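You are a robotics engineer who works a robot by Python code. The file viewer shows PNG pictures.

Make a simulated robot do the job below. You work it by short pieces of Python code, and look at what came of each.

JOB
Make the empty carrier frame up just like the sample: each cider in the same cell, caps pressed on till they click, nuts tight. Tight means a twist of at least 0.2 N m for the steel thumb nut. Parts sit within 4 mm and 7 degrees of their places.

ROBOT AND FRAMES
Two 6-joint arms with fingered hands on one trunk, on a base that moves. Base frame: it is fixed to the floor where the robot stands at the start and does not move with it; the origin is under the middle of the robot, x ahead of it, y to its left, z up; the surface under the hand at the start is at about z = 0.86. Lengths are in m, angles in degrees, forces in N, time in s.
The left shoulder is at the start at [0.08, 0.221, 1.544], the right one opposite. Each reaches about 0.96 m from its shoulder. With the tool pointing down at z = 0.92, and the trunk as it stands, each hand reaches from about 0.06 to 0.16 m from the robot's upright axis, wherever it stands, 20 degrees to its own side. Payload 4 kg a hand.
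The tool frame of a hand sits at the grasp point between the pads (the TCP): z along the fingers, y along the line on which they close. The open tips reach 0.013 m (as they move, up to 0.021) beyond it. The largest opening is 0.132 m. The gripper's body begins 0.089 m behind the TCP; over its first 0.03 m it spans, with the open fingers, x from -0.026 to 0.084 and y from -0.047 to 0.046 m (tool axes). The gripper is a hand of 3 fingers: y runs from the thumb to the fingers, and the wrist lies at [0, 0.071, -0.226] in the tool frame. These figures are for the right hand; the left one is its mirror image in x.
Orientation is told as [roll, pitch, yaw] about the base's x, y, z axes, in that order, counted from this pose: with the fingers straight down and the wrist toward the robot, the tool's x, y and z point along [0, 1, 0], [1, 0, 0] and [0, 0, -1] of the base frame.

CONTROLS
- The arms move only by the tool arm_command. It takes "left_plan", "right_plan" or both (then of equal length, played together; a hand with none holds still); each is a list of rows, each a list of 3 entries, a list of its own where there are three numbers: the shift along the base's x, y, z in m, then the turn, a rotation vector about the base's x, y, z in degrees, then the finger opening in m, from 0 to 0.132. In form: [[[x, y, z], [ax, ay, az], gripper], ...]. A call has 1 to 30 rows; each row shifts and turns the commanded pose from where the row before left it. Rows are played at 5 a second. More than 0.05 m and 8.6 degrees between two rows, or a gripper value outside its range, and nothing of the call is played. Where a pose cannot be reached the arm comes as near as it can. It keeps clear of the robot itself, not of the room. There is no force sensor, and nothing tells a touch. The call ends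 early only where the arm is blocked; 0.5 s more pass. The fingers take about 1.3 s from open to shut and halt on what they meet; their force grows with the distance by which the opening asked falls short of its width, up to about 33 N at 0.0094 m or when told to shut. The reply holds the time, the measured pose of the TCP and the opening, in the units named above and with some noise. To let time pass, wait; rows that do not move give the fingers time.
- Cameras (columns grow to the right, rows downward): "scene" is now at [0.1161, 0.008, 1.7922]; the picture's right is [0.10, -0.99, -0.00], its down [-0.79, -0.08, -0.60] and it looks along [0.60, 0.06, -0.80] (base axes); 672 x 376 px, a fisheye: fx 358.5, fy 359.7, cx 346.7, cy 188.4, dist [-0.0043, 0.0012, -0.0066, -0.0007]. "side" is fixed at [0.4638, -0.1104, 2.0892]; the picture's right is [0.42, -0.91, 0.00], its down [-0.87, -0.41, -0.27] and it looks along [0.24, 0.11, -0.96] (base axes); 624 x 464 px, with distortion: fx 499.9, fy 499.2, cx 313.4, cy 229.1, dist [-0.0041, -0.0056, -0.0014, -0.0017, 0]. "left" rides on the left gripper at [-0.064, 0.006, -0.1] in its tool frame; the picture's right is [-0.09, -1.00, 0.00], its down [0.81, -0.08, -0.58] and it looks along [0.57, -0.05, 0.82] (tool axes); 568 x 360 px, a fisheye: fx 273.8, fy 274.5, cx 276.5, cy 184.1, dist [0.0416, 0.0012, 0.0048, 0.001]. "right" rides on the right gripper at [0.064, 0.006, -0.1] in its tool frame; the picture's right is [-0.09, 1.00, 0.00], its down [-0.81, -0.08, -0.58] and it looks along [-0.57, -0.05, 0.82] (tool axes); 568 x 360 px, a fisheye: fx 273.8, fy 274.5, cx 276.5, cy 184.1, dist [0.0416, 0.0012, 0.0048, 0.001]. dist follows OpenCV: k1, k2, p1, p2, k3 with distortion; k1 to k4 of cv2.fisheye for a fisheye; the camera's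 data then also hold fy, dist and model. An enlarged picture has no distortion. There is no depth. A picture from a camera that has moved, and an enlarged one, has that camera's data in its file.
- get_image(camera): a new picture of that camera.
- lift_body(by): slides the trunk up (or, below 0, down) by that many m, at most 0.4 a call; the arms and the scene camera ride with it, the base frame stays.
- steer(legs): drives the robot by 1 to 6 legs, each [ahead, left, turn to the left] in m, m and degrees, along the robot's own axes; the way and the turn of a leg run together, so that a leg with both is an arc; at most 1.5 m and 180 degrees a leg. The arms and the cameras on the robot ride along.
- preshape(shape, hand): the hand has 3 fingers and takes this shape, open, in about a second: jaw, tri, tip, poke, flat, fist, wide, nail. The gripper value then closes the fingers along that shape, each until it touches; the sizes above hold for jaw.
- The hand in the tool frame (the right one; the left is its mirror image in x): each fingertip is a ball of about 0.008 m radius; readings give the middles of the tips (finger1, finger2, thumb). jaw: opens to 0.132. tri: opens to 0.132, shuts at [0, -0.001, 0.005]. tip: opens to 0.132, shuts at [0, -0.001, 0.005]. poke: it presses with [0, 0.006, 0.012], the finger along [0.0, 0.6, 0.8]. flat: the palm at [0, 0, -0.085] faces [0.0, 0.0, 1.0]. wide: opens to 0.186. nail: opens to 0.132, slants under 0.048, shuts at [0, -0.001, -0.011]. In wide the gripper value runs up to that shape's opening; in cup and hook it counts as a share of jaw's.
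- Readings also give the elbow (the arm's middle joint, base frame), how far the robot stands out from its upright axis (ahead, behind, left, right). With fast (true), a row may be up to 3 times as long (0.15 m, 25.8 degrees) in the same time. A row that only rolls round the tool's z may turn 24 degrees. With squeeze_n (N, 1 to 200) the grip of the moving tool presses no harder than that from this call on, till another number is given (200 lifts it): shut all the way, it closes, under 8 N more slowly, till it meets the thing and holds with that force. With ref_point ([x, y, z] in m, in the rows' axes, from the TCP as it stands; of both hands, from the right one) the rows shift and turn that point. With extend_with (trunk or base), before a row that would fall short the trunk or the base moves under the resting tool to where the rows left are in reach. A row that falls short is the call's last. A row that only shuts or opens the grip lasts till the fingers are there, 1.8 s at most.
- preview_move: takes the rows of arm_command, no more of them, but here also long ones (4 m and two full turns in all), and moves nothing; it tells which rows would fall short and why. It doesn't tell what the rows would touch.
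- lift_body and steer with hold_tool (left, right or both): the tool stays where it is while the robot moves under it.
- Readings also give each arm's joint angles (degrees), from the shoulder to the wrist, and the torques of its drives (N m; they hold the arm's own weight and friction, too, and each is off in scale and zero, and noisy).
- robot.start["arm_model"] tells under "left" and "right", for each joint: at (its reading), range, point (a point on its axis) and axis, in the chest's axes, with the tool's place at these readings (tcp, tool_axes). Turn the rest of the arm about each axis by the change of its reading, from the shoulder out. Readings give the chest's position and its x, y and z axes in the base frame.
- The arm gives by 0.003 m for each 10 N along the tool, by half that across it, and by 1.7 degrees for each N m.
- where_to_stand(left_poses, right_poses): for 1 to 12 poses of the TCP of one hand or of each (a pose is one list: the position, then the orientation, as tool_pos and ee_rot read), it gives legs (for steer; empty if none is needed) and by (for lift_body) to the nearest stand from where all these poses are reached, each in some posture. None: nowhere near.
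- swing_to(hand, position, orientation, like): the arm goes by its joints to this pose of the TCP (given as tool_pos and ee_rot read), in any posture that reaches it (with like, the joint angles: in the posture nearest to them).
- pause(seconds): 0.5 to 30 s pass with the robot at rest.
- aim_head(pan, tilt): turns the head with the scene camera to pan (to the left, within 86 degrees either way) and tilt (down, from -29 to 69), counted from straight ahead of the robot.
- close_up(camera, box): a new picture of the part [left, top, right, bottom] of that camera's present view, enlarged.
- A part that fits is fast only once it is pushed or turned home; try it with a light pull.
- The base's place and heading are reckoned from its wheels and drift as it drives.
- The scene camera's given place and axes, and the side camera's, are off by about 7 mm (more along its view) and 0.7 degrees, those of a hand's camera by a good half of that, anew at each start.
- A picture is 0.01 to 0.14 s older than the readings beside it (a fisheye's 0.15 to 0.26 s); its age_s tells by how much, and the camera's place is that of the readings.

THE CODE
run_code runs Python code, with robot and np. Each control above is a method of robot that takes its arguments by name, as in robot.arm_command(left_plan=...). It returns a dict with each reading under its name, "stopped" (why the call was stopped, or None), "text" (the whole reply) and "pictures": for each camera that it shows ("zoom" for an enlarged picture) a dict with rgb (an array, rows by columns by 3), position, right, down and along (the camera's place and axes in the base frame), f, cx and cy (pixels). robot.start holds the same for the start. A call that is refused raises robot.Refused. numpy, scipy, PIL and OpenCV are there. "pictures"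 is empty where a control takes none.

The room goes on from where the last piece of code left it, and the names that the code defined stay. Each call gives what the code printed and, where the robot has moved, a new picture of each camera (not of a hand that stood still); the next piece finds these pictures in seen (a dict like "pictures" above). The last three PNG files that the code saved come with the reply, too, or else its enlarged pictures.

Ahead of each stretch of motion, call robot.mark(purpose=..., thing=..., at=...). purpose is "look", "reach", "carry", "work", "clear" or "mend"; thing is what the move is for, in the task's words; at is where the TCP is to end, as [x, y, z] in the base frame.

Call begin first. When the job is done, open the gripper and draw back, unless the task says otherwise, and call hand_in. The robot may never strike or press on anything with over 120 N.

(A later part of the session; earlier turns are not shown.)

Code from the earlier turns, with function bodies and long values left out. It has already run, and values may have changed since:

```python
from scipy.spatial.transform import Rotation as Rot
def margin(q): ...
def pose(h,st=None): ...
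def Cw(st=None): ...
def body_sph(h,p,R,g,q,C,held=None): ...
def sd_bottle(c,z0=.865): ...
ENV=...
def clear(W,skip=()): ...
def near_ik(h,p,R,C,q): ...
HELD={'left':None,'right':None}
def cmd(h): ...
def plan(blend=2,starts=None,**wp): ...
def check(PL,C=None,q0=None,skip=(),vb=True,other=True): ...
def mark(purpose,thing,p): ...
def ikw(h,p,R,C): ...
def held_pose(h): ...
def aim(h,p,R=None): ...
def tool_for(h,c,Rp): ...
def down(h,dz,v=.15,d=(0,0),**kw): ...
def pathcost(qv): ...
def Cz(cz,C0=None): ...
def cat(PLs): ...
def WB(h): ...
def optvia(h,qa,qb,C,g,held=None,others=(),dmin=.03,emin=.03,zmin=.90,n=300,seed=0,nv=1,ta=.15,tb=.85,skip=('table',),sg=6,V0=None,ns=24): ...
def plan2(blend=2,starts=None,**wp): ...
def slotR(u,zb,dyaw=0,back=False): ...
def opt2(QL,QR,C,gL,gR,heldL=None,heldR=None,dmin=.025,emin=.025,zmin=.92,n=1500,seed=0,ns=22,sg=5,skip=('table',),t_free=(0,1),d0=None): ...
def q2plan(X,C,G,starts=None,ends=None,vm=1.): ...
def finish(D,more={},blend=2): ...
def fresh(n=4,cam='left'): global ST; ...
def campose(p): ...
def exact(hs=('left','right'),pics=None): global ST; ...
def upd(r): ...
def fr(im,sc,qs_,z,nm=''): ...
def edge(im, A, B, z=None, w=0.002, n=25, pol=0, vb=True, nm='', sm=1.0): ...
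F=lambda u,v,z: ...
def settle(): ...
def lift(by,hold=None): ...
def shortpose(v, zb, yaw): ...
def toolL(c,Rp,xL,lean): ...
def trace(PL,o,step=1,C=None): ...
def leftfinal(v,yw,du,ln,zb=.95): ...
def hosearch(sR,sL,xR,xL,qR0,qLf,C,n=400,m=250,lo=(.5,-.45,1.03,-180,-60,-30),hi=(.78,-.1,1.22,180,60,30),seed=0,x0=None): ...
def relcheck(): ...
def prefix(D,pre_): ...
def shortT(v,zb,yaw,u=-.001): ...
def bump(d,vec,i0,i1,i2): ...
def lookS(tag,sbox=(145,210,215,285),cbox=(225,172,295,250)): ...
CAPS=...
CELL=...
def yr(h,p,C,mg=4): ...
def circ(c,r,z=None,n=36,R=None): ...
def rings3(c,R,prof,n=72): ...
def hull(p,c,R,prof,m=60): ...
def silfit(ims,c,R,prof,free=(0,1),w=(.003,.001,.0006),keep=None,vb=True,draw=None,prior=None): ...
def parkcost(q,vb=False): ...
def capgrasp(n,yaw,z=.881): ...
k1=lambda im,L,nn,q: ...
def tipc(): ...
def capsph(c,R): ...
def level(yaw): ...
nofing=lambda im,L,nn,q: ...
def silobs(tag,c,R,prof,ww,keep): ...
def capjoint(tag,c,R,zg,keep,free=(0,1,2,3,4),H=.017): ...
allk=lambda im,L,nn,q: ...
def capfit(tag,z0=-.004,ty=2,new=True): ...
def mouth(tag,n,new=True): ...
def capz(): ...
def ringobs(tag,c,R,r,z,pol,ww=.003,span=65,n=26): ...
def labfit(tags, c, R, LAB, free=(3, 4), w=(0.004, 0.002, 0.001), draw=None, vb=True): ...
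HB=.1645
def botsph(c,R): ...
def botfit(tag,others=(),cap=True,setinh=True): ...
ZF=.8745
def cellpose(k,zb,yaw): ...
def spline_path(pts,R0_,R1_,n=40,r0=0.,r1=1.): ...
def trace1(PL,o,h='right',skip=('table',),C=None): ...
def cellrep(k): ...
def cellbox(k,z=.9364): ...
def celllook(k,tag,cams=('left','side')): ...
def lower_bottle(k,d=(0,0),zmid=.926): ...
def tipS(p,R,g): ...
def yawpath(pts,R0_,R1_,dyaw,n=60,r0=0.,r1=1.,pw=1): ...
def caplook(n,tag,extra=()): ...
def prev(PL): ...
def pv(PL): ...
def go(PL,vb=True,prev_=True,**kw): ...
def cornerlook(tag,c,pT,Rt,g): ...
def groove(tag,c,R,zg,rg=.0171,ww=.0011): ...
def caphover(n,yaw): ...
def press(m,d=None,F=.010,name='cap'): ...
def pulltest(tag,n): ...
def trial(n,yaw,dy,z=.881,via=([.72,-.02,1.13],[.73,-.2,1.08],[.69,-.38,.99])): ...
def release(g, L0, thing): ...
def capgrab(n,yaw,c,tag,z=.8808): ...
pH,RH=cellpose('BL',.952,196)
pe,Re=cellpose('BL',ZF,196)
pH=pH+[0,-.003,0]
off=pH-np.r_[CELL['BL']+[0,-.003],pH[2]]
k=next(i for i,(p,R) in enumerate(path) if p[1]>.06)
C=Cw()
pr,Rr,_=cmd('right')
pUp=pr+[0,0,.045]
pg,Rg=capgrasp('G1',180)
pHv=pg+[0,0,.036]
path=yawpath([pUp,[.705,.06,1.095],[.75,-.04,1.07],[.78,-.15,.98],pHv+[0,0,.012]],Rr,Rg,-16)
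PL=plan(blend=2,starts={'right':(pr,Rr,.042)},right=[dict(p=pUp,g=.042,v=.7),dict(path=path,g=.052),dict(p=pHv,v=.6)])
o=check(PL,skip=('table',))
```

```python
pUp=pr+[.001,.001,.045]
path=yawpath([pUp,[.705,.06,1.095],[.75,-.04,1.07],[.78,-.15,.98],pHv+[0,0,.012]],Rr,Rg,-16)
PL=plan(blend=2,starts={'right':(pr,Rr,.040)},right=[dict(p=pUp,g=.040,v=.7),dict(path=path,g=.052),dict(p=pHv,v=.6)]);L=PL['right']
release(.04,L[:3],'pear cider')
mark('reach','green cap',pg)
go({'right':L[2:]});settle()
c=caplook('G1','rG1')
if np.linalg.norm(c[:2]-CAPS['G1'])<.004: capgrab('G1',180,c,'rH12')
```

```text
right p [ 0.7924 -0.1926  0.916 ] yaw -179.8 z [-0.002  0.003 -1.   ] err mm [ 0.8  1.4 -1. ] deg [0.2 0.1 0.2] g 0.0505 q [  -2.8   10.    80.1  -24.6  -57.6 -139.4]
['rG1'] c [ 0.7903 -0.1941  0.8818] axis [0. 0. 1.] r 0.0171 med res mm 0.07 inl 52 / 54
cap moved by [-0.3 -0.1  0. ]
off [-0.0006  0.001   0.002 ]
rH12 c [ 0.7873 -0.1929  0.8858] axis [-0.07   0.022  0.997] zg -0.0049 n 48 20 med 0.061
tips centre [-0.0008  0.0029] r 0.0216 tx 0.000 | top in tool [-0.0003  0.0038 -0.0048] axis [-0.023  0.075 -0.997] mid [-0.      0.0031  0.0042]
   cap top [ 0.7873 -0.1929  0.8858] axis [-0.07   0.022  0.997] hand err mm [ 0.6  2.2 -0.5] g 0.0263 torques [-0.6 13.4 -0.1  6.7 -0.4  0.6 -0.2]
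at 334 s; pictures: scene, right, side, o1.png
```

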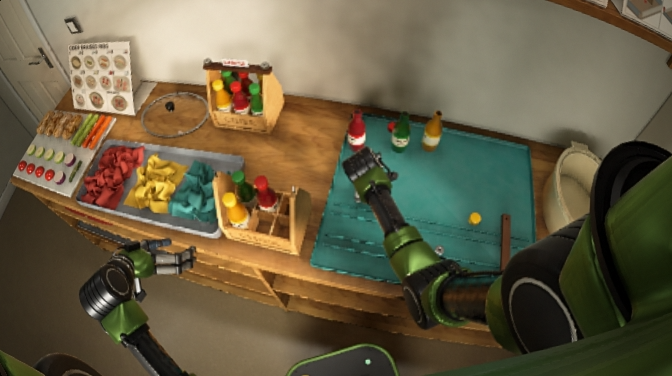

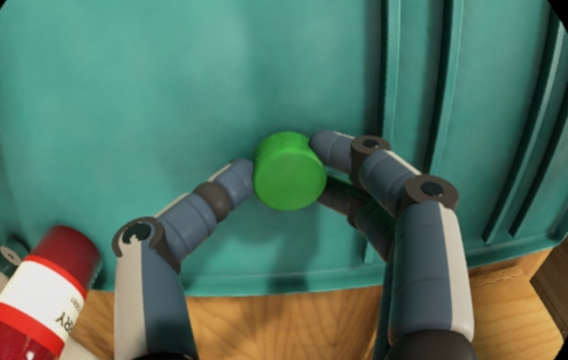

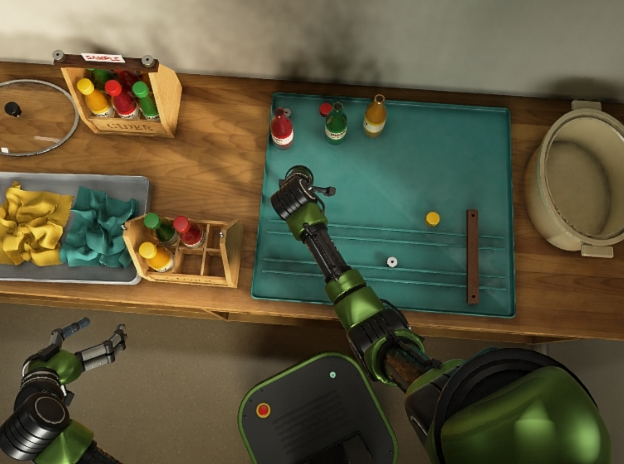

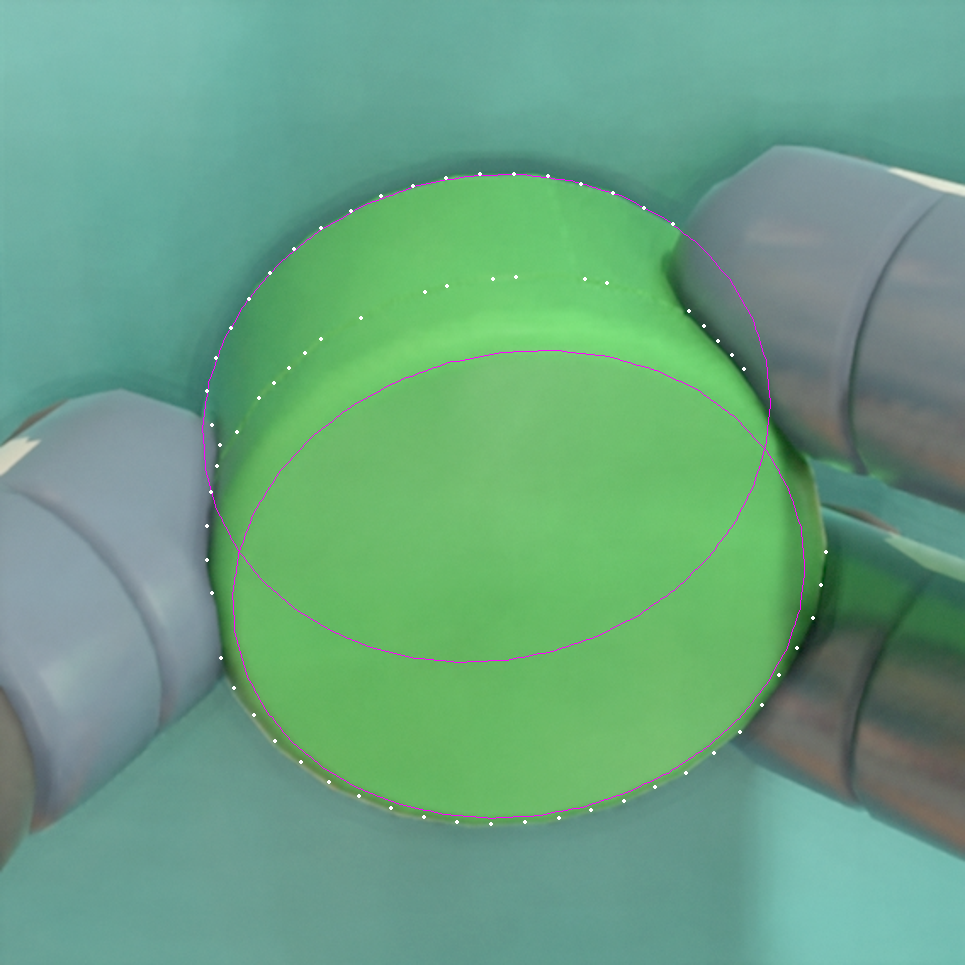

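```python
pr,Rr,g=cmd('right');pH,RH=caphover('bG1',180)
PL=plan(blend=2,right=[dict(p=pr+[0,0,.02],v=.5),dict(path=yawpath([pr+[0,0,.02],[.83,-.21,.99],[.89,-.235,1.065],[.95,-.258,1.087],pH],Rr,RH,0))])
o=check(PL,skip=('table',));ok=pv({'right':PL['right']+[(pH-[0,0,.07],RH,0)]});print(ok,margin(near_ik('right',pH-[0,0,.07],RH,C,o['right']['q'])),near_ik('right',pH-[0,0,.07],RH,C,o['right']['q']))
assert ok and o['right']['cl'][0]>.015
mark('carry','green cap',pH-[0,0,.057])
go(PL,prev_=False);settle()
capfit('rH13');m=mouth('rM4','bG1')
```

```text
right rows 10 margin (8.8, 10.0, 'j5') clear (0.0381, 'bG1', 23, 10.0) maxstep 8 q [  15.   39.   64.   -9.  -68. -163.]
arm-arm [ 0.2903 34.     42.      1.    ]
True 10.607461820754963 [  15.3187   38.9025   52.1178   -9.4109  -56.5565 -161.3925]
right p [ 0.9933 -0.2681  1.0826] yaw -179.9 z [-0.077  0.024 -0.997] err mm [3.1 1.7 0.4] deg [0.  0.1 0. ] g 0.026 q [  15.    39.4   63.2   -8.6  -68.1 -163.1]
rH13 c [ 0.9894 -0.2676  1.0887] axis [ 0.002 -0.009  1.   ] zg -0.0049 n 49 27 med 0.051
tips centre [-0.0008  0.0024] r 0.0220 tx 0.000 | top in tool [-0.0005  0.0036 -0.0047] axis [-0.015  0.074 -0.997] mid [-0.0004  0.0029  0.0043]
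['rM4'] c [ 0.9877 -0.2692  1.0252] axis [0. 0. 1.] r 0.0088 med res mm 0.08 inl 41 / 45
mouth [ 0.9877 -0.2692  1.0252] vs stored mm [0.9 0.5 0. ] | cap bottom - mouth mm [ 1.7  1.8 46.5] cap axis [ 0.002 -0.009  1.   ]
at 337 s; pictures: scene, right, side, o1.png, o2.png
```

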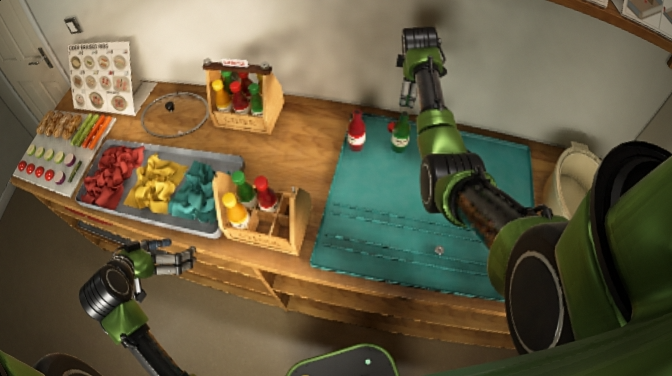

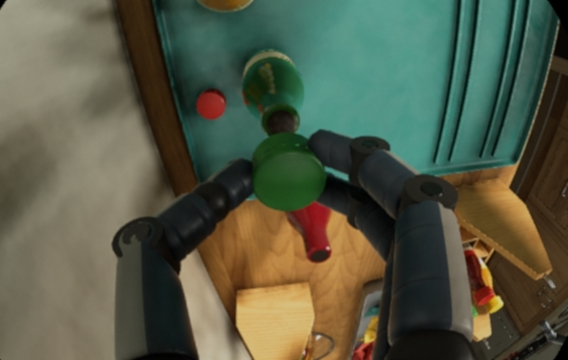

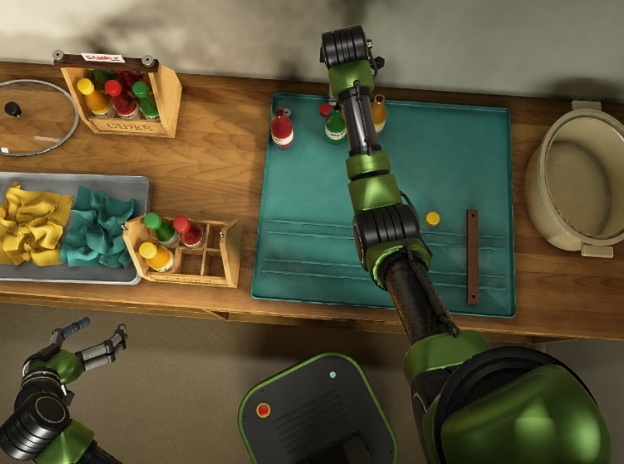

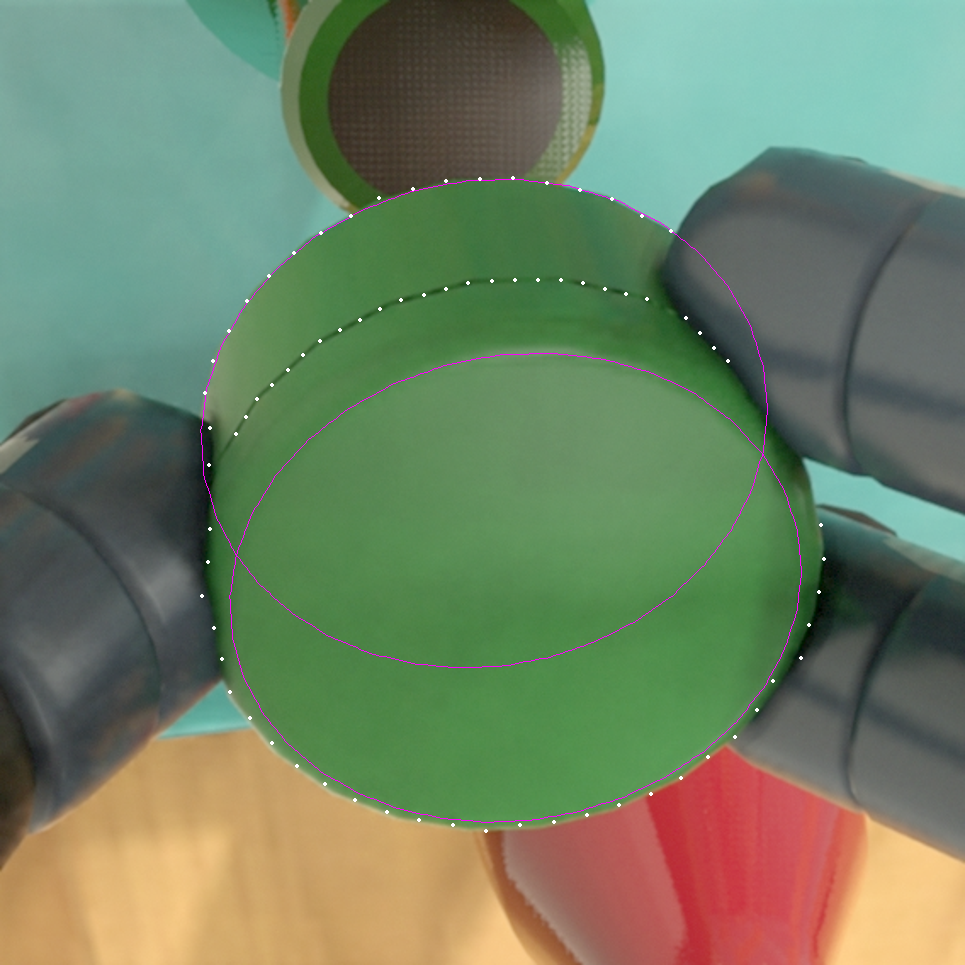

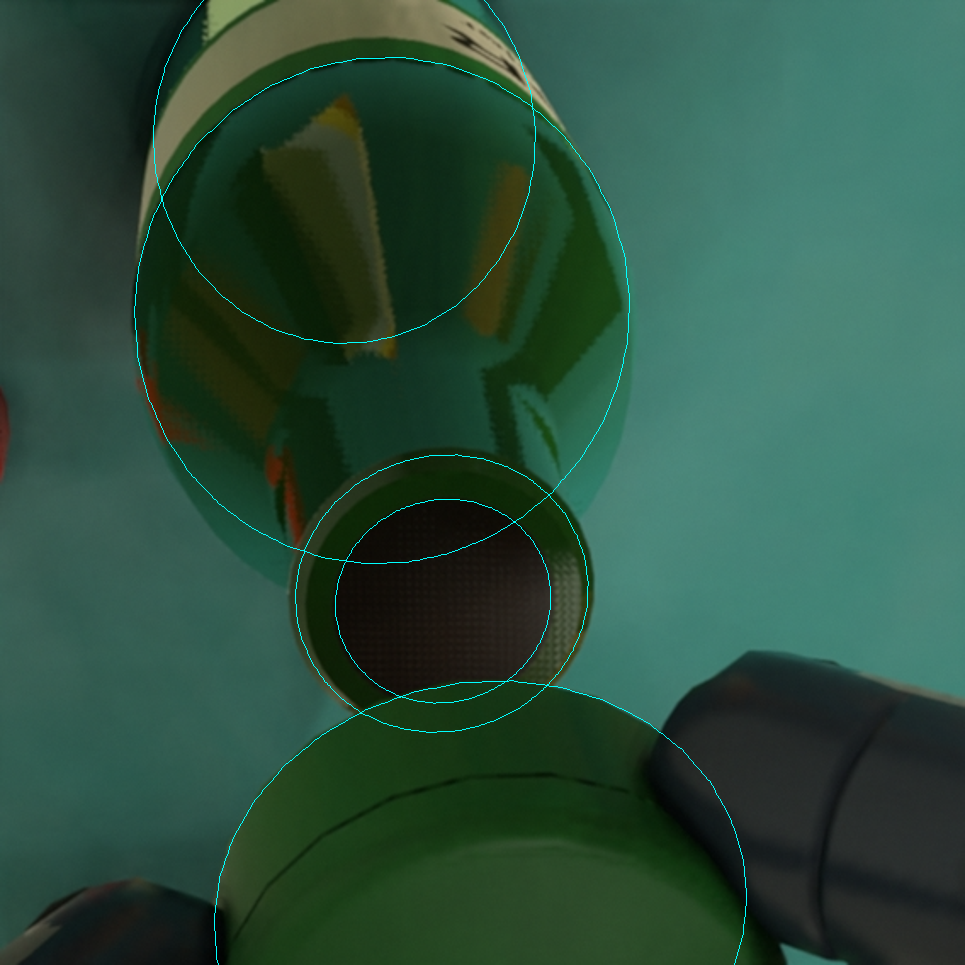

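```python
if press(m,d=(-.001,-.0014),name='green cap',F=.011):
    pulltest('B7','bG1')
```

```text
cap top [ 0.9874 -0.2696  1.0307] axis [ 0.004 -0.007  1.   ] hand err mm [1.4 1.2 1.2] g 0.0261 torques [ 0.3 20.5 -0.6  7.5 -0.3  0.5 -0.1]
   cap top [ 0.9886 -0.2685  1.0275] axis [-0.005 -0.01   1.   ] hand err mm [ 2.7  2.4 11.1] g 0.0283 torques [ 0.3 10.2 -1.6 -0.2  0.2  0.1 -0.1]
   cap top [ 0.9872 -0.2715  1.0396] axis [ 0.003 -0.008  1.   ] hand err mm [ 1.2 -0.6 -1. ] g 0.028 torques [-0.6 23.5 -1.8  9.7 -0.2  0.7 -0.2]
rB7c c [ 0.9861 -0.2715  1.0403] axis [-0.01 -0.01  1.  ] zg -0.0049 n 50 29 med 0.062
tips centre [-0.0008  0.0042] r 0.0210 tx -0.033 | top in tool [-0.0005  0.0047 -0.0053] axis [-0.013  0.088 -0.996] mid [-0.0003  0.0039  0.0036]
['rB7'] top [ 0.9861 -0.2715  1.0403] axis [-0.0161 -0.0055  0.9999] bottom [ 0.9888 -0.2706  0.8758] LAB [ 0.0275 -0.0882 -0.1219] n [51] med 0.07
['scB7'] top [ 0.9851 -0.2695  1.0403] axis [-0.0161 -0.0055  0.9999] bottom [ 0.9877 -0.2686  0.8758] LAB [ 0.0275 -0.0895 -0.1241] n [52] med 0.07
in tool [-0.0005  0.0047 -0.0053] [-0.0173  0.0933 -0.9955]
['cB7h', 'rB7'] top [ 0.9861 -0.2708  1.0384] axis [-0.0161 -0.0055  0.9999] bottom [ 0.9888 -0.2699  0.874 ] LAB [ 0.0275 -0.0895 -0.1241] n [41, 51] med 0.15
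at 341 s; pictures: scene, right, side, o1.png, o2.png
```

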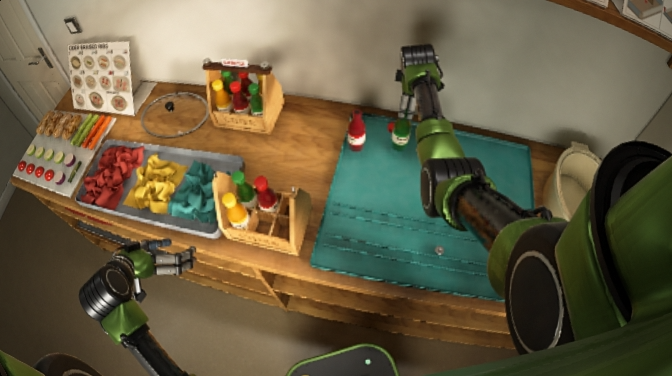

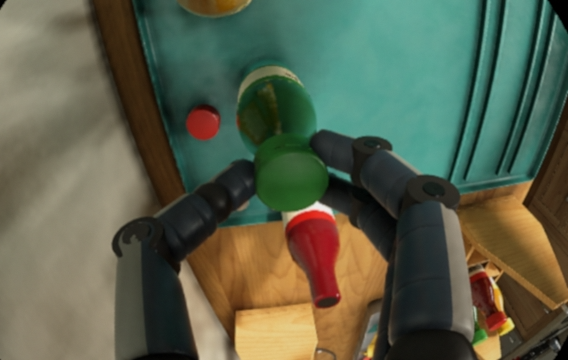

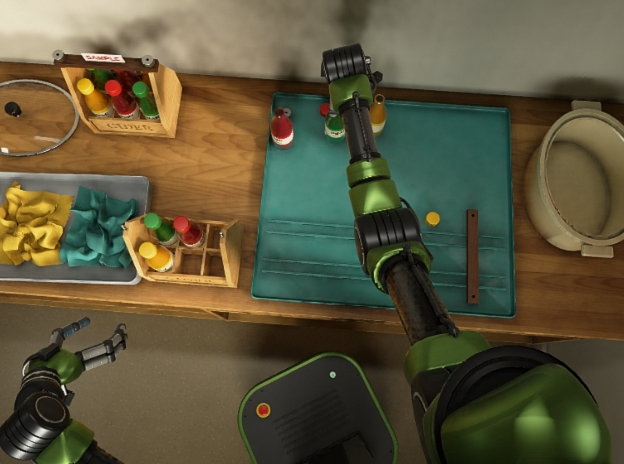

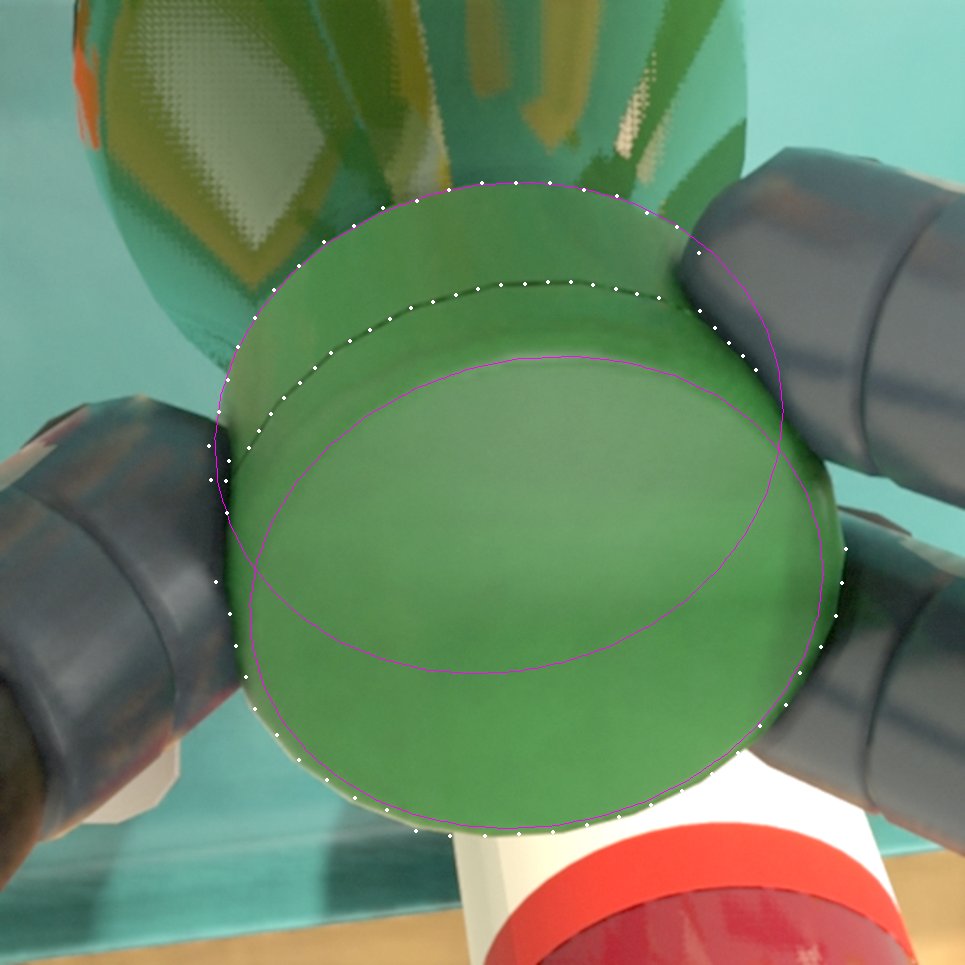

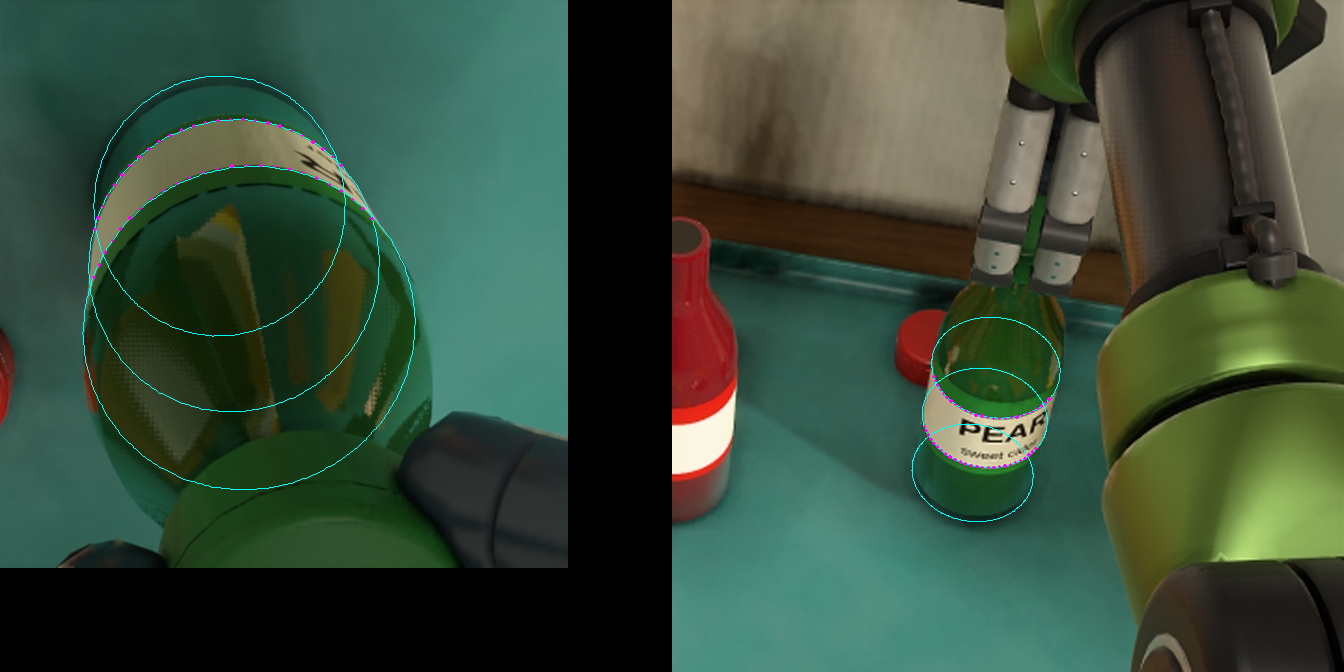

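```python
ENV.pop('bG1',None)
for yaw in(164,168,172,176,180):
    pe,Re=cellpose('FR',ZF,yaw);s=[q for q in ikw('right',pe,Re,C) if q[4]<0]
    print(yaw,round(margin(s[0]),1),[clear(body_sph('right',pe,Re,g,s[0],C),('table',)) for g in(.027,.042)])
yaw=172
pr,Rr,g=cmd('right');pH,RH=cellpose('FR',.952,yaw);pe,Re=cellpose('FR',ZF,yaw);off=pH*[1,1,0]-np.r_[CELL['FR'],0];pH=pH+[0,.003,0]
path=yawpath([pr,pr+[-.02,.008,.042],[.90,-.21,1.11],[.82,-.10,1.122],off+[.775,-.03,1.122],off+[.73,-.011,1.121],off+[.67,-.0105,1.119],pH],Rr,RH,-8,r1=.6,n=100)
k=next(i for i,(p,R) in enumerate(path) if p[0]<.79)
PL=plan(blend=3,right=[dict(path=path[:k],v=.9),dict(path=path[k:],v=.6)])
o=check(PL,skip=('table',));trace1(PL,o);print(pv(PL))
```

```text
164 16.1 [(-0.0002066460661890833, 'wallR', 19), (-0.0002887509089441187, 'wallR', 19)]
168 18.1 [(0.0039181593093219075, 'wallR', 19), (0.00403413245689504, 'wallR', 19)]
172 20.1 [(0.008060507660367264, 'wallR', 19), (0.008351869054052696, 'wallR', 19)]
176 22.1 [(0.012201010563638077, 'wallR', 19), (0.012656202690008627, 'wallR', 19)]
180 24.0 [(0.015002338020536014, 'wallR', 7), (0.016939139510394018, 'wallR', 19)]
right rows 19 margin (9.8, 0.5, 'j5') clear (0.0052, 'wallR', 54, 18.0) maxstep 7 q [ -33.   20.  101.  -34. -105. -121.]
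arm-arm [ 0.165  7.    11.    19.   ]
0 [ 0.989 -0.271  1.036] yaw 180 g 0.000 32.3 R1 40 zmin 0.875
1 [ 0.987 -0.27   1.042] yaw 180 g 0.000 35.5 R1 40 zmin 0.881
2 [ 0.977 -0.266  1.058] yaw 179 g 0.000 48.1 R1 40 zmin 0.897
3 [ 0.959 -0.255  1.078] yaw 179 g 0.000 64.4 bR2 44 zmin 0.917
4 [ 0.933 -0.237  1.097] yaw 178 g 0.000 50.6 bR2 54 zmin 0.936
5 [ 0.905 -0.212  1.108] yaw 177 g 0.000 41.4 bR2 42 zmin 0.947
6 [ 0.878 -0.184  1.114] yaw 176 g 0.000 44.0 bR2 40 zmin 0.953
7 [ 0.854 -0.154  1.118] yaw 175 g 0.000 56.3 bR2 40 zmin 0.957
8 [ 0.833 -0.121  1.121] yaw 174 g 0.000 78.0 bR2 38 zmin 0.960
9 [ 0.813 -0.086  1.122] yaw 173 g 0.000 77.1 wallR 48 zmin 0.961
10 [ 0.795 -0.056  1.122] yaw 172 g 0.000 56.2 wallR 50 zmin 0.962
11 [ 0.775 -0.033  1.122] yaw 172 g 0.000 38.7 wallR 50 zmin 0.961
12 [ 0.752 -0.019  1.121] yaw 172 g 0.000 24.2 wallR 52 zmin 0.961
13 [ 0.727 -0.013  1.121] yaw 172 g 0.000 11.7 wallR 52 zmin 0.960
14 [ 0.701 -0.011  1.12 ] yaw 172 g 0.000 7.3 wallR 34 zmin 0.959
15 [ 0.674 -0.011  1.118] yaw 172 g 0.000 6.2 BM 44 zmin 0.958
16 [ 0.648 -0.012  1.116] yaw 172 g 0.000 6.1 wallR 54 zmin 0.955
17 [ 0.627 -0.013  1.113] yaw 172 g 0.000 5.5 wallR 54 zmin 0.953
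18 [ 0.614 -0.013  1.111] yaw 172 g 0.000 5.2 wallR 54 zmin 0.951
19 [ 0.61  -0.013  1.111] yaw 172 g 0.000 5.2 wallR 54 zmin 0.950
True
at 341 s; pictures: scene, side
```

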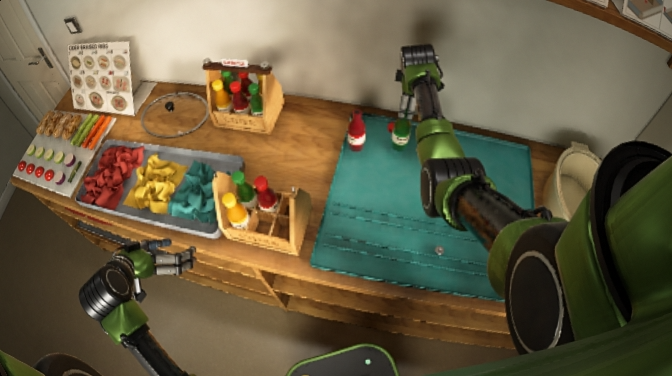

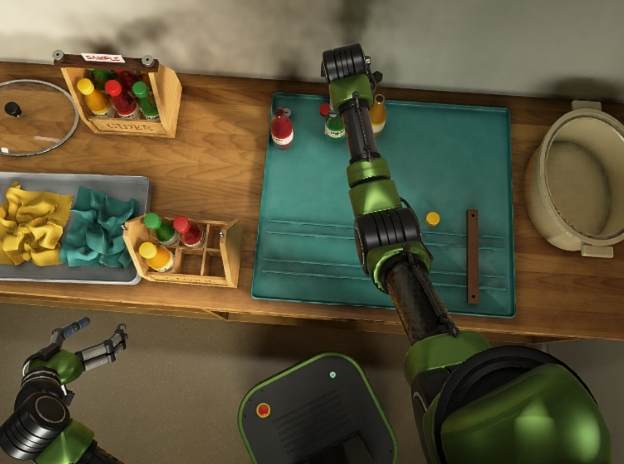

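```python
path=yawpath([pr,pr+[-.02,.008,.042],[.90,-.21,1.11],[.82,-.10,1.122],off+[.775,-.028,1.122],off+[.73,-.010,1.121],off+[.67,-.0098,1.119],pH+[0,.0005,0]],Rr,RH,-8,r1=.6,n=100)
PL=plan(blend=3,right=[dict(path=path[:k],v=.9),dict(path=path[k:],v=.55)])
mark('carry','pear cider',pe)
go(PL);settle();botfit('B8',('scene',));cellrep('FR');celllook('FR','C6')
```

```text
right p [ 0.6105 -0.0102  1.1104] yaw 171.8 z [-0.092  0.03  -0.995] err mm [ 0.8  2.4 -0.3] deg [-0.   0.1 -0.1] g 0.0279 q [ -33.3   20.1  100.1  -33.7 -104.7 -120.7]
rB8c c [ 0.6064 -0.0094  1.1166] axis [-0.003 -0.011  1.   ] zg -0.0049 n 48 26 med 0.060
tips centre [-0.0008  0.0042] r 0.0210 tx -0.033 | top in tool [-0.0004  0.0047 -0.0058] axis [-0.004  0.096 -0.995] mid [-0.0004  0.0039  0.0032]
['rB8'] top [ 0.6064 -0.0094  1.1166] axis [ 0.001 -0.005  1.   ] bottom [ 0.6063 -0.0085  0.9521] LAB [ 0.0275 -0.0882 -0.1219] n [42] med 0.11
['scB8'] top [ 0.6077 -0.0076  1.1166] axis [ 0.001 -0.005  1.   ] bottom [ 0.6075 -0.0068  0.9521] LAB [ 0.0275 -0.0895 -0.1241] n [39] med 0.07
in tool [-0.0004  0.0047 -0.0058] [-0.0113  0.0934 -0.9956]
bottom - cell mm [0.7 6.6] zb 0.9521 tilt deg [ 0.06 -0.29] hand err [ 0.8  2.3 -0.3]
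at 347 s; pictures: scene, right, side, o1.png, o2.png, o3.png
```

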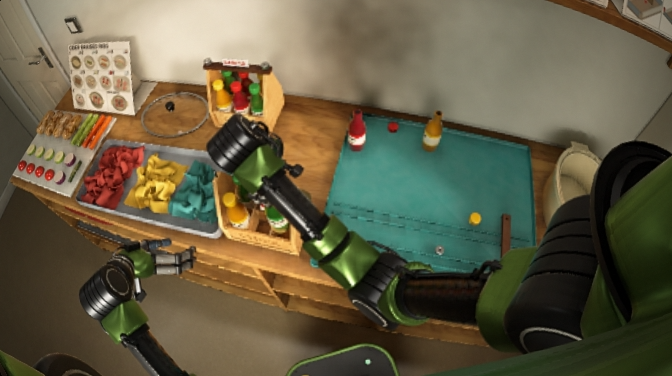

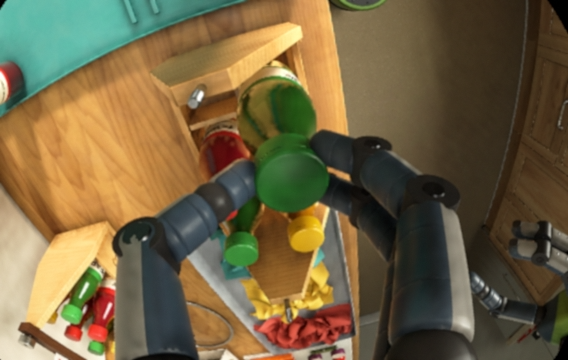

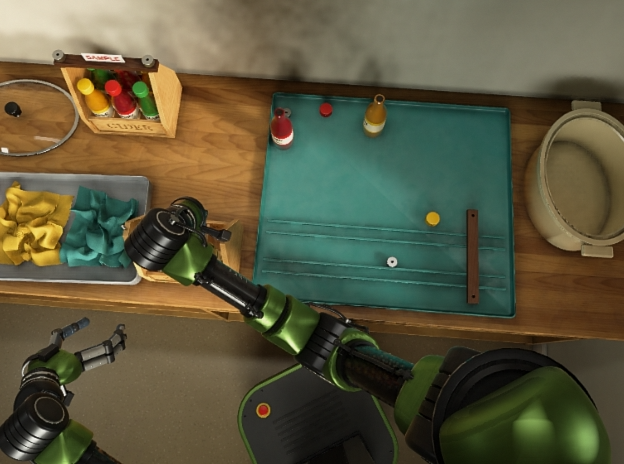

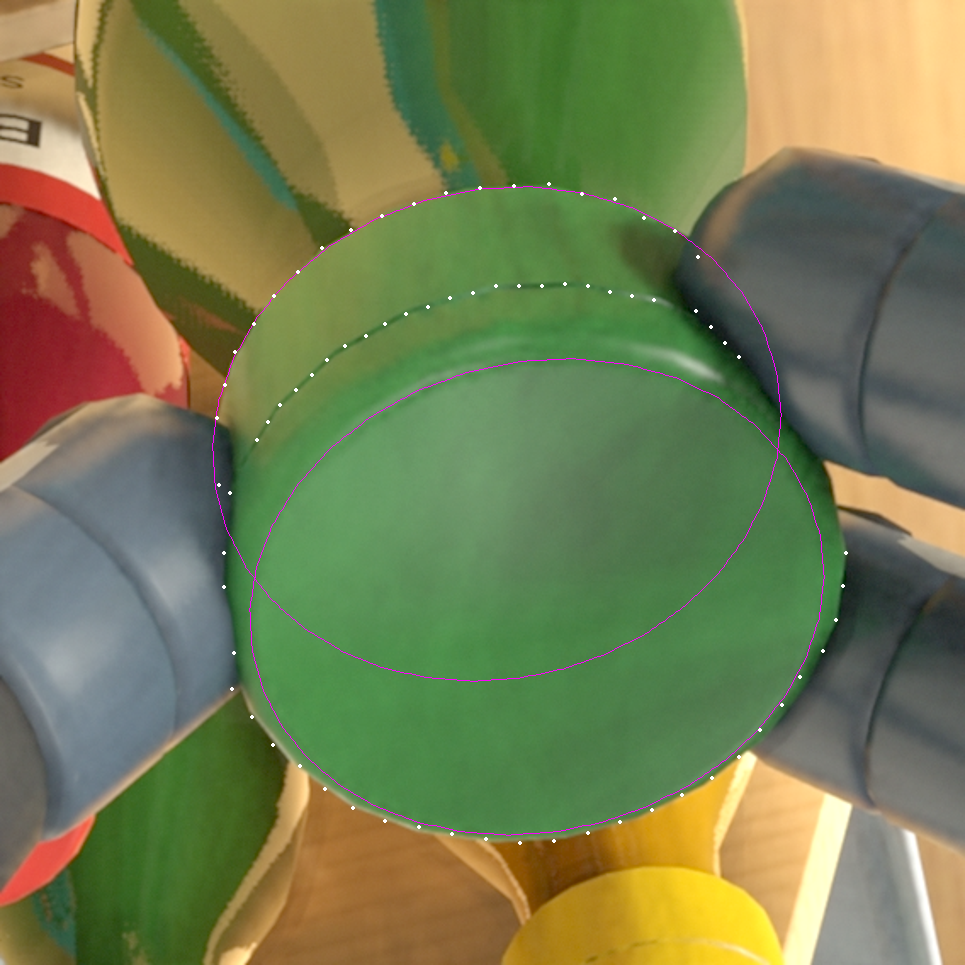

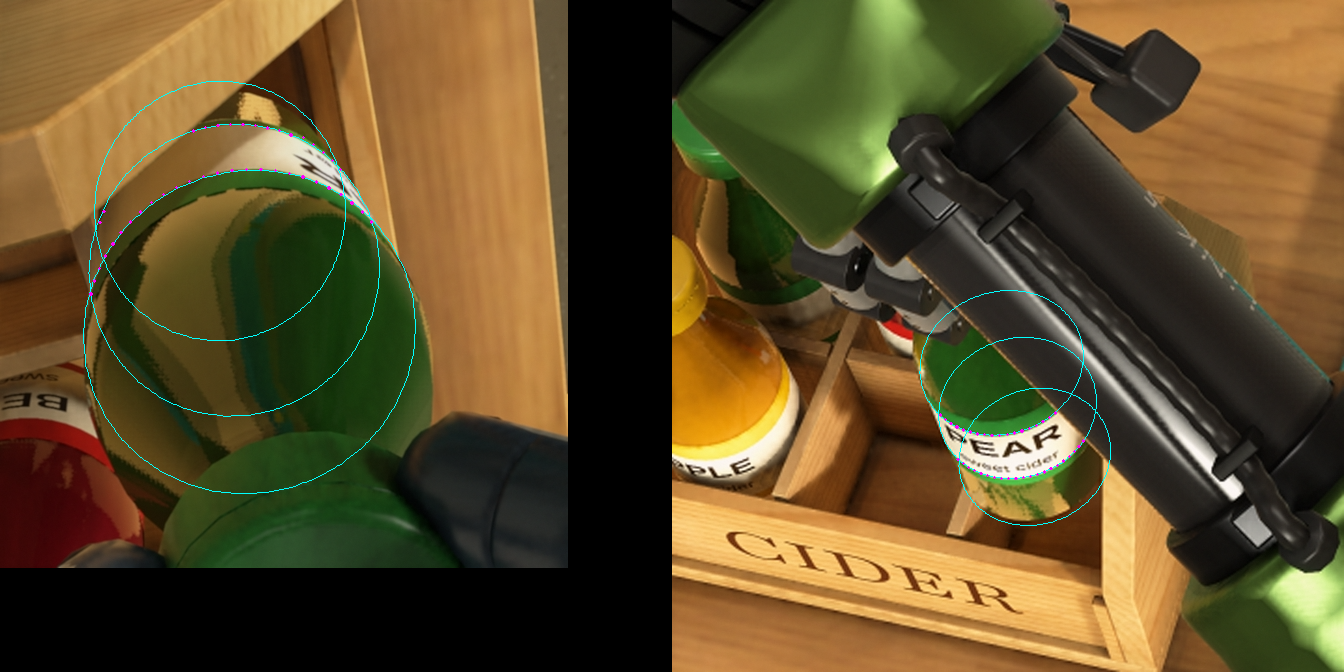

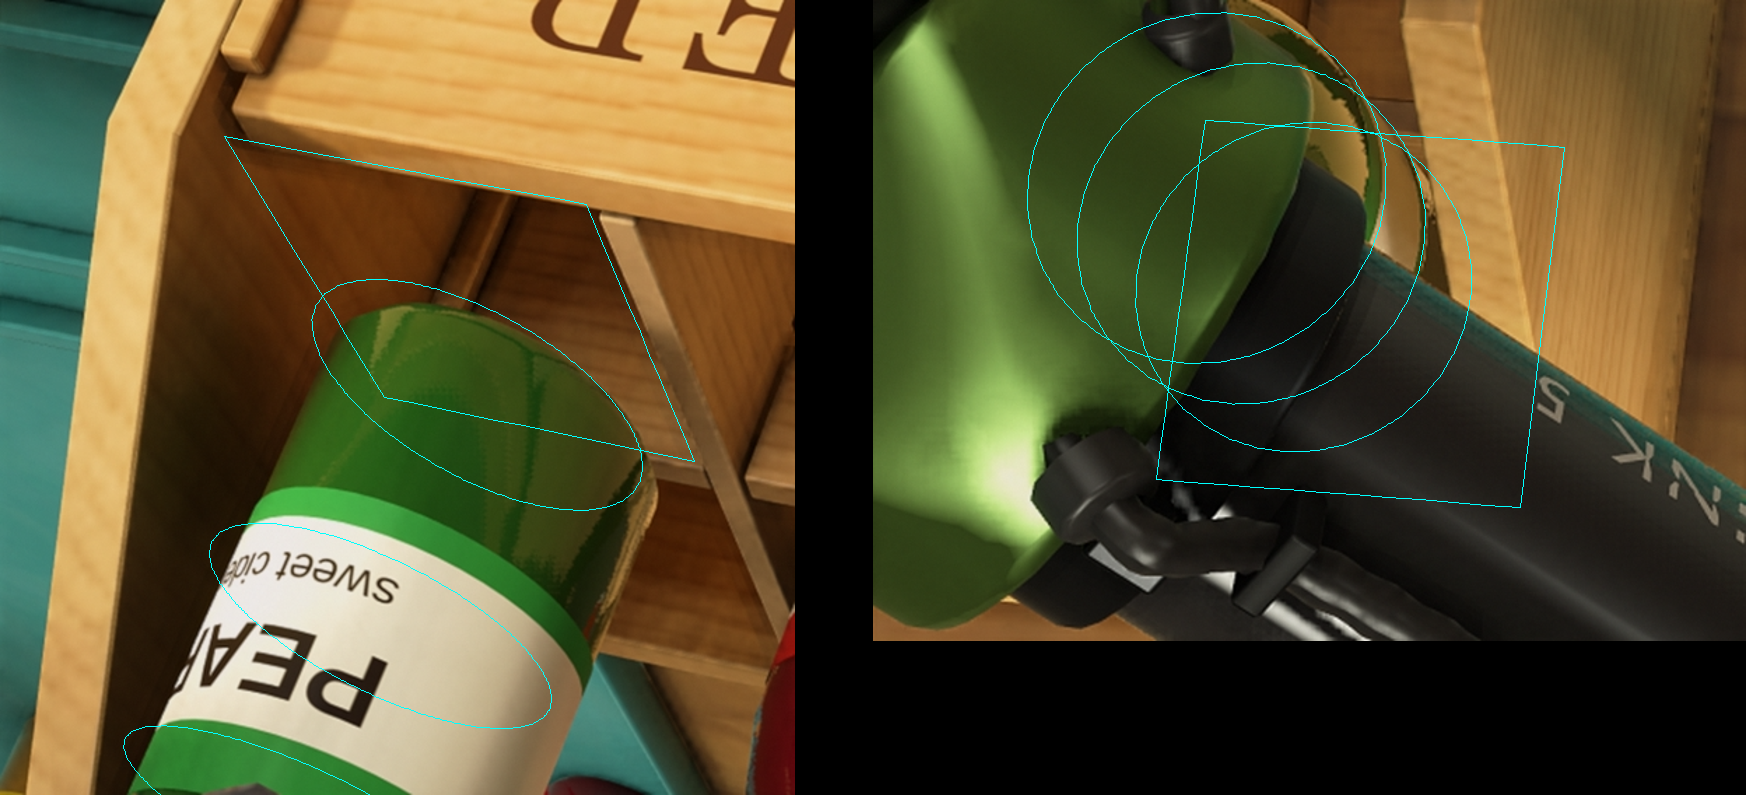

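```python
c,R=held_pose('right');Rp=Rot.from_rotvec(np.cross(R[:,2],[0,0,1])).as_matrix()@R
pT,Rt=tool_for('right',np.r_[CELL['FR']+[-.0005,.0005],.944+HB],Rp)
go(plan(blend=1,right=[dict(**aim('right',pT,Rt),v=.2,n=1.5)]),vb=False);cellrep('FR')
def enter(k,d=(0,0)):
    c,R=held_pose('right');b=c-R[:,2]*HB;p0=cmd('right')[0]+[*d,0]
    go(plan(blend=1,right=[dict(p=p0-[0,0,b[2]-.926],v=.25)]),vb=False);cellrep(k)
    e=(pose('right')[0]-cmd('right')[0])[2]
    if e>.003: print('resists',e);return False
    c,R=held_pose('right');b=c-R[:,2]*HB;dz=b[2]-ZF;p0=cmd('right')[0]+np.r_[np.clip((CELL[k]-b[:2])*.7,-.0015,.0015),0]
    go(plan(blend=1,right=[dict(p=p0-[0,0,dz-.008],v=.5),dict(p=p0-[0,0,dz+.003],v=.15)]),vb=False);cellrep(k);return True
c,R=held_pose('right');e=(c-R[:,2]*HB)[:2]-CELL['FR']
if np.abs(e).max()<.0028: enter('FR',d=-e*.5)
celllook('FR','C7')
```

```text
bottom - cell mm [0.6 0.3] zb 0.9443 tilt deg [ 0.   -0.28] hand err [1.9 1.3 0. ]
bottom - cell mm [-0.7 -0.5] zb 0.9259 tilt deg [ 0.13 -0.32] hand err [ 1.2  0.5 -0.1]
bottom - cell mm [-0.3  0.2] zb 0.8747 tilt deg [ 0.03 -0.39] hand err [0.9 0.6 3.1]
at 350 s; pictures: scene, right, side, o3.png
```

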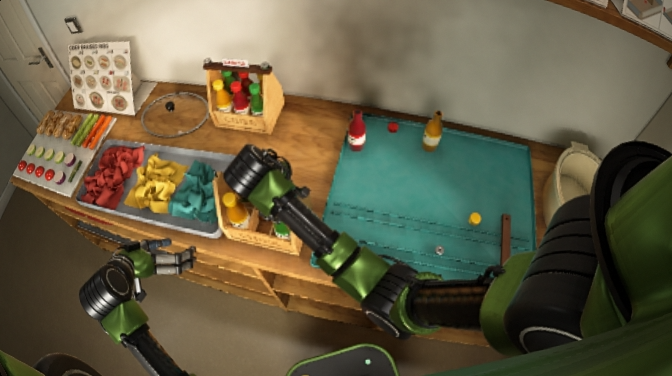

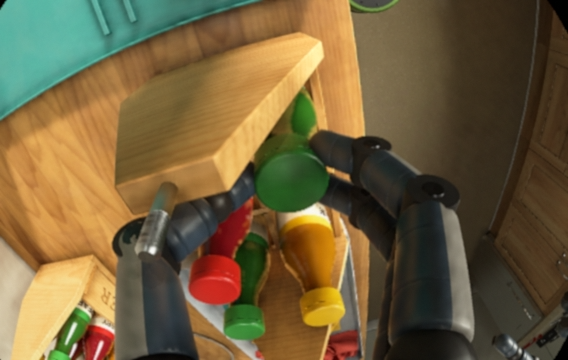

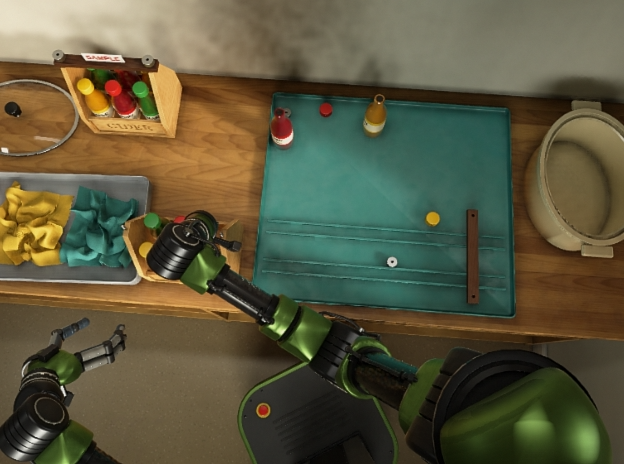

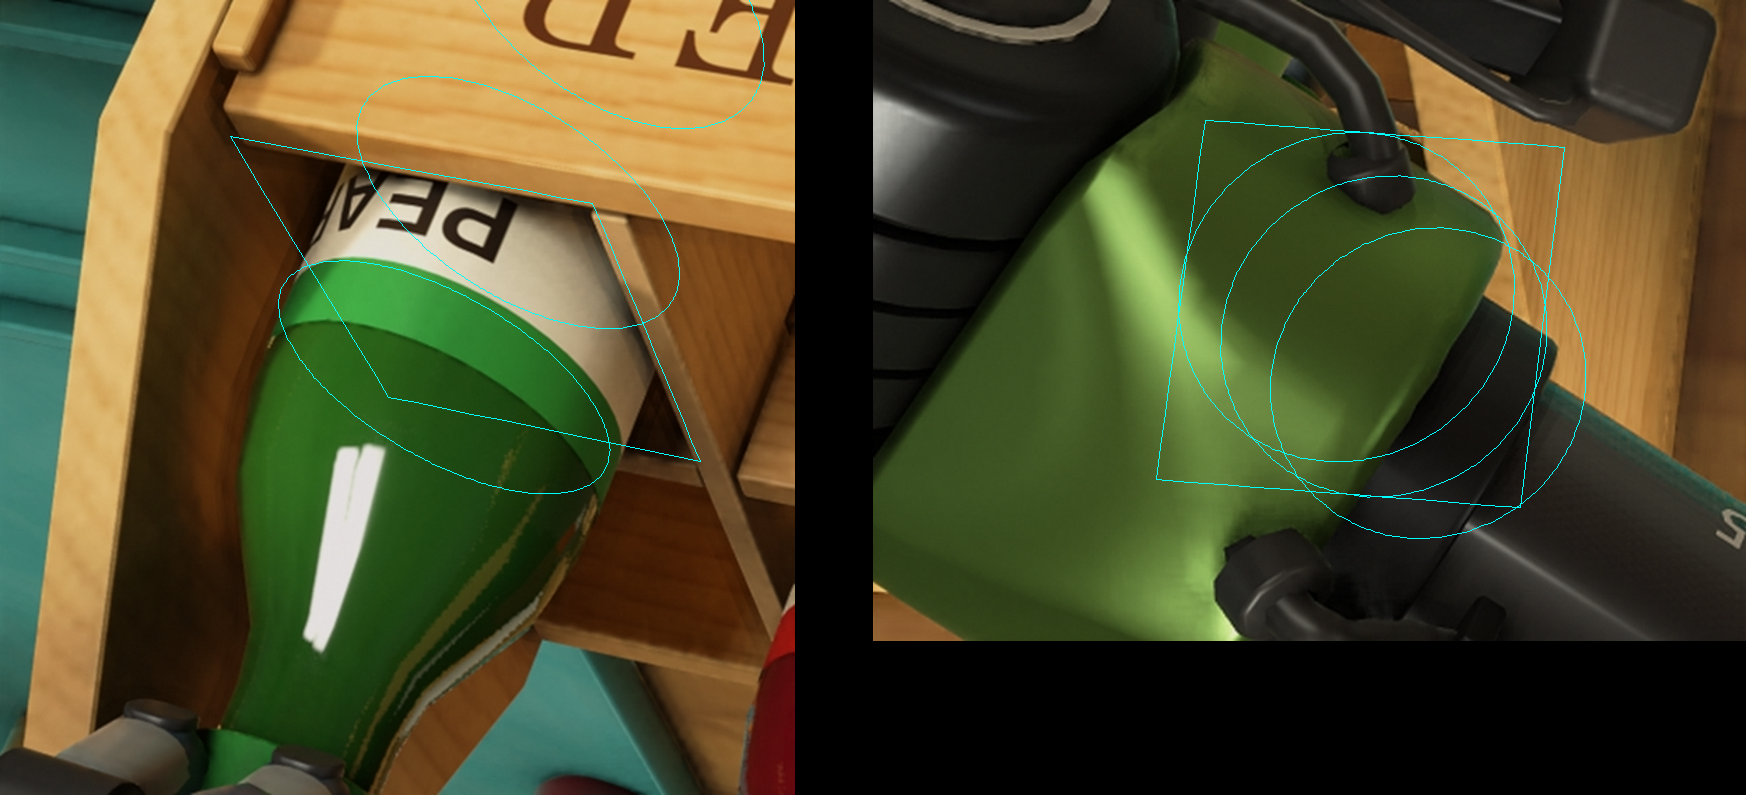

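```python
ENV['FR']=sd_bottle(CELL['FR'],ZF);HELD['right']=None
C=Cw();pr,Rr,_=cmd('right');pUp=pr+[0,.001,.06]
pg,Rg=capgrasp('Y2',120);pHv=pg+[0,0,.036]
path=yawpath([pUp,[.645,-.018,1.135],[.71,-.10,1.125],[.76,-.3,1.05],[.772,-.47,.975],pHv+[0,0,.012]],Rr,Rg,-52,r0=.1)
PL=plan(blend=2,starts={'right':(pr,Rr,.042)},right=[dict(p=pUp,g=.042,v=.8),dict(path=path,g=.05),dict(p=pHv,v=.6)]);L=PL['right']
o=check(PL,skip=('table',));trace1({'right':L[:10]},o);ok=pv(PL);print(ok)
o2=check({'right':L[2:]},q0={'right':o['right']['qs'][4]},skip=('table',),vb=False)['right'];print(o2['cl'])
assert ok and o2['cl'][0]>.009 and o['right']['cl'][0]>.002
release(.042,L[:3],'pear cider')
mark('reach','yellow cap',pg)
go({'right':L[2:]});settle()
c=caplook('Y2','rY2')
if np.linalg.norm(c[:2]-CAPS['Y2'])<.004: capgrab('Y2',120,c,'rH14',z=.8803)
```

```text
right rows 19 margin (9.8, 5.0, 'j4') clear (0.0028, 'FR', 15, 0.0) maxstep 5 q [  35.    2.   91.  -34.  -70. -119.]
arm-arm [ 0.1531  7.     11.      2.    ]
0 [ 0.609 -0.018  1.03 ] yaw 172 g 0.042 2.8 FR 15 zmin 1.015
1 [ 0.609 -0.017  1.039] yaw 172 g 0.042 2.9 FR 15 zmin 1.023
2 [ 0.609 -0.017  1.063] yaw 172 g 0.042 10.4 wallR 20 zmin 1.047
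3 [ 0.618 -0.016  1.097] yaw 172 g 0.042 20.7 wallR 23 zmin 1.082
4 [ 0.641 -0.022  1.126] yaw 171 g 0.043 32.6 wallR 23 zmin 1.111
5 [ 0.671 -0.044  1.137] yaw 169 g 0.043 26.7 wallR 7 zmin 1.122
6 [ 0.697 -0.078  1.131] yaw 165 g 0.044 32.9 wallR 15 zmin 1.117
7 [ 0.717 -0.116  1.119] yaw 161 g 0.044 53.4 wallR 14 zmin 1.105
8 [ 0.732 -0.155  1.105] yaw 157 g 0.045 84.1 wallR 12 zmin 1.091
9 [ 0.743 -0.195  1.09 ] yaw 153 g 0.045 117.1 wallR 11 zmin 1.076
True
(0.0104, 'wallR', 20, 0.0)
right p [ 0.7768 -0.5308  0.9162] yaw 120.0 z [-0.004  0.003 -1.   ] err mm [ 1.8  0.6 -0.8] deg [0.2 0.2 0. ] g 0.0495 q [  35.3    1.8   90.4  -34.   -70.5 -119.2]
['rY2'] c [ 0.7744 -0.5299  0.8818] axis [0. 0. 1.] r 0.0171 med res mm 0.05 inl 54 / 54
cap moved by [-0.1  0.6  0. ]
off [ 0.     -0.0012  0.0024]
rH14 c [ 0.774  -0.5277  0.8858] axis [0.06  0.033 0.998] zg -0.0049 n 45 11 med 0.061
tips centre [-0.0013  0.0026] r 0.0219 tx -0.037 | top in tool [-0.002   0.0022 -0.0039] axis [-0.07  -0.008 -0.997] mid [-0.0014  0.0022  0.0051]
   cap top [ 0.774  -0.5277  0.8858] axis [0.06  0.033 0.998] hand err mm [0.5 1.  0.8] g 0.0288 torques [-0.4 10.  -1.3  7.4 -0.5  0.2 -0.1]
at 361 s; pictures: scene, right, side, o1.png
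```

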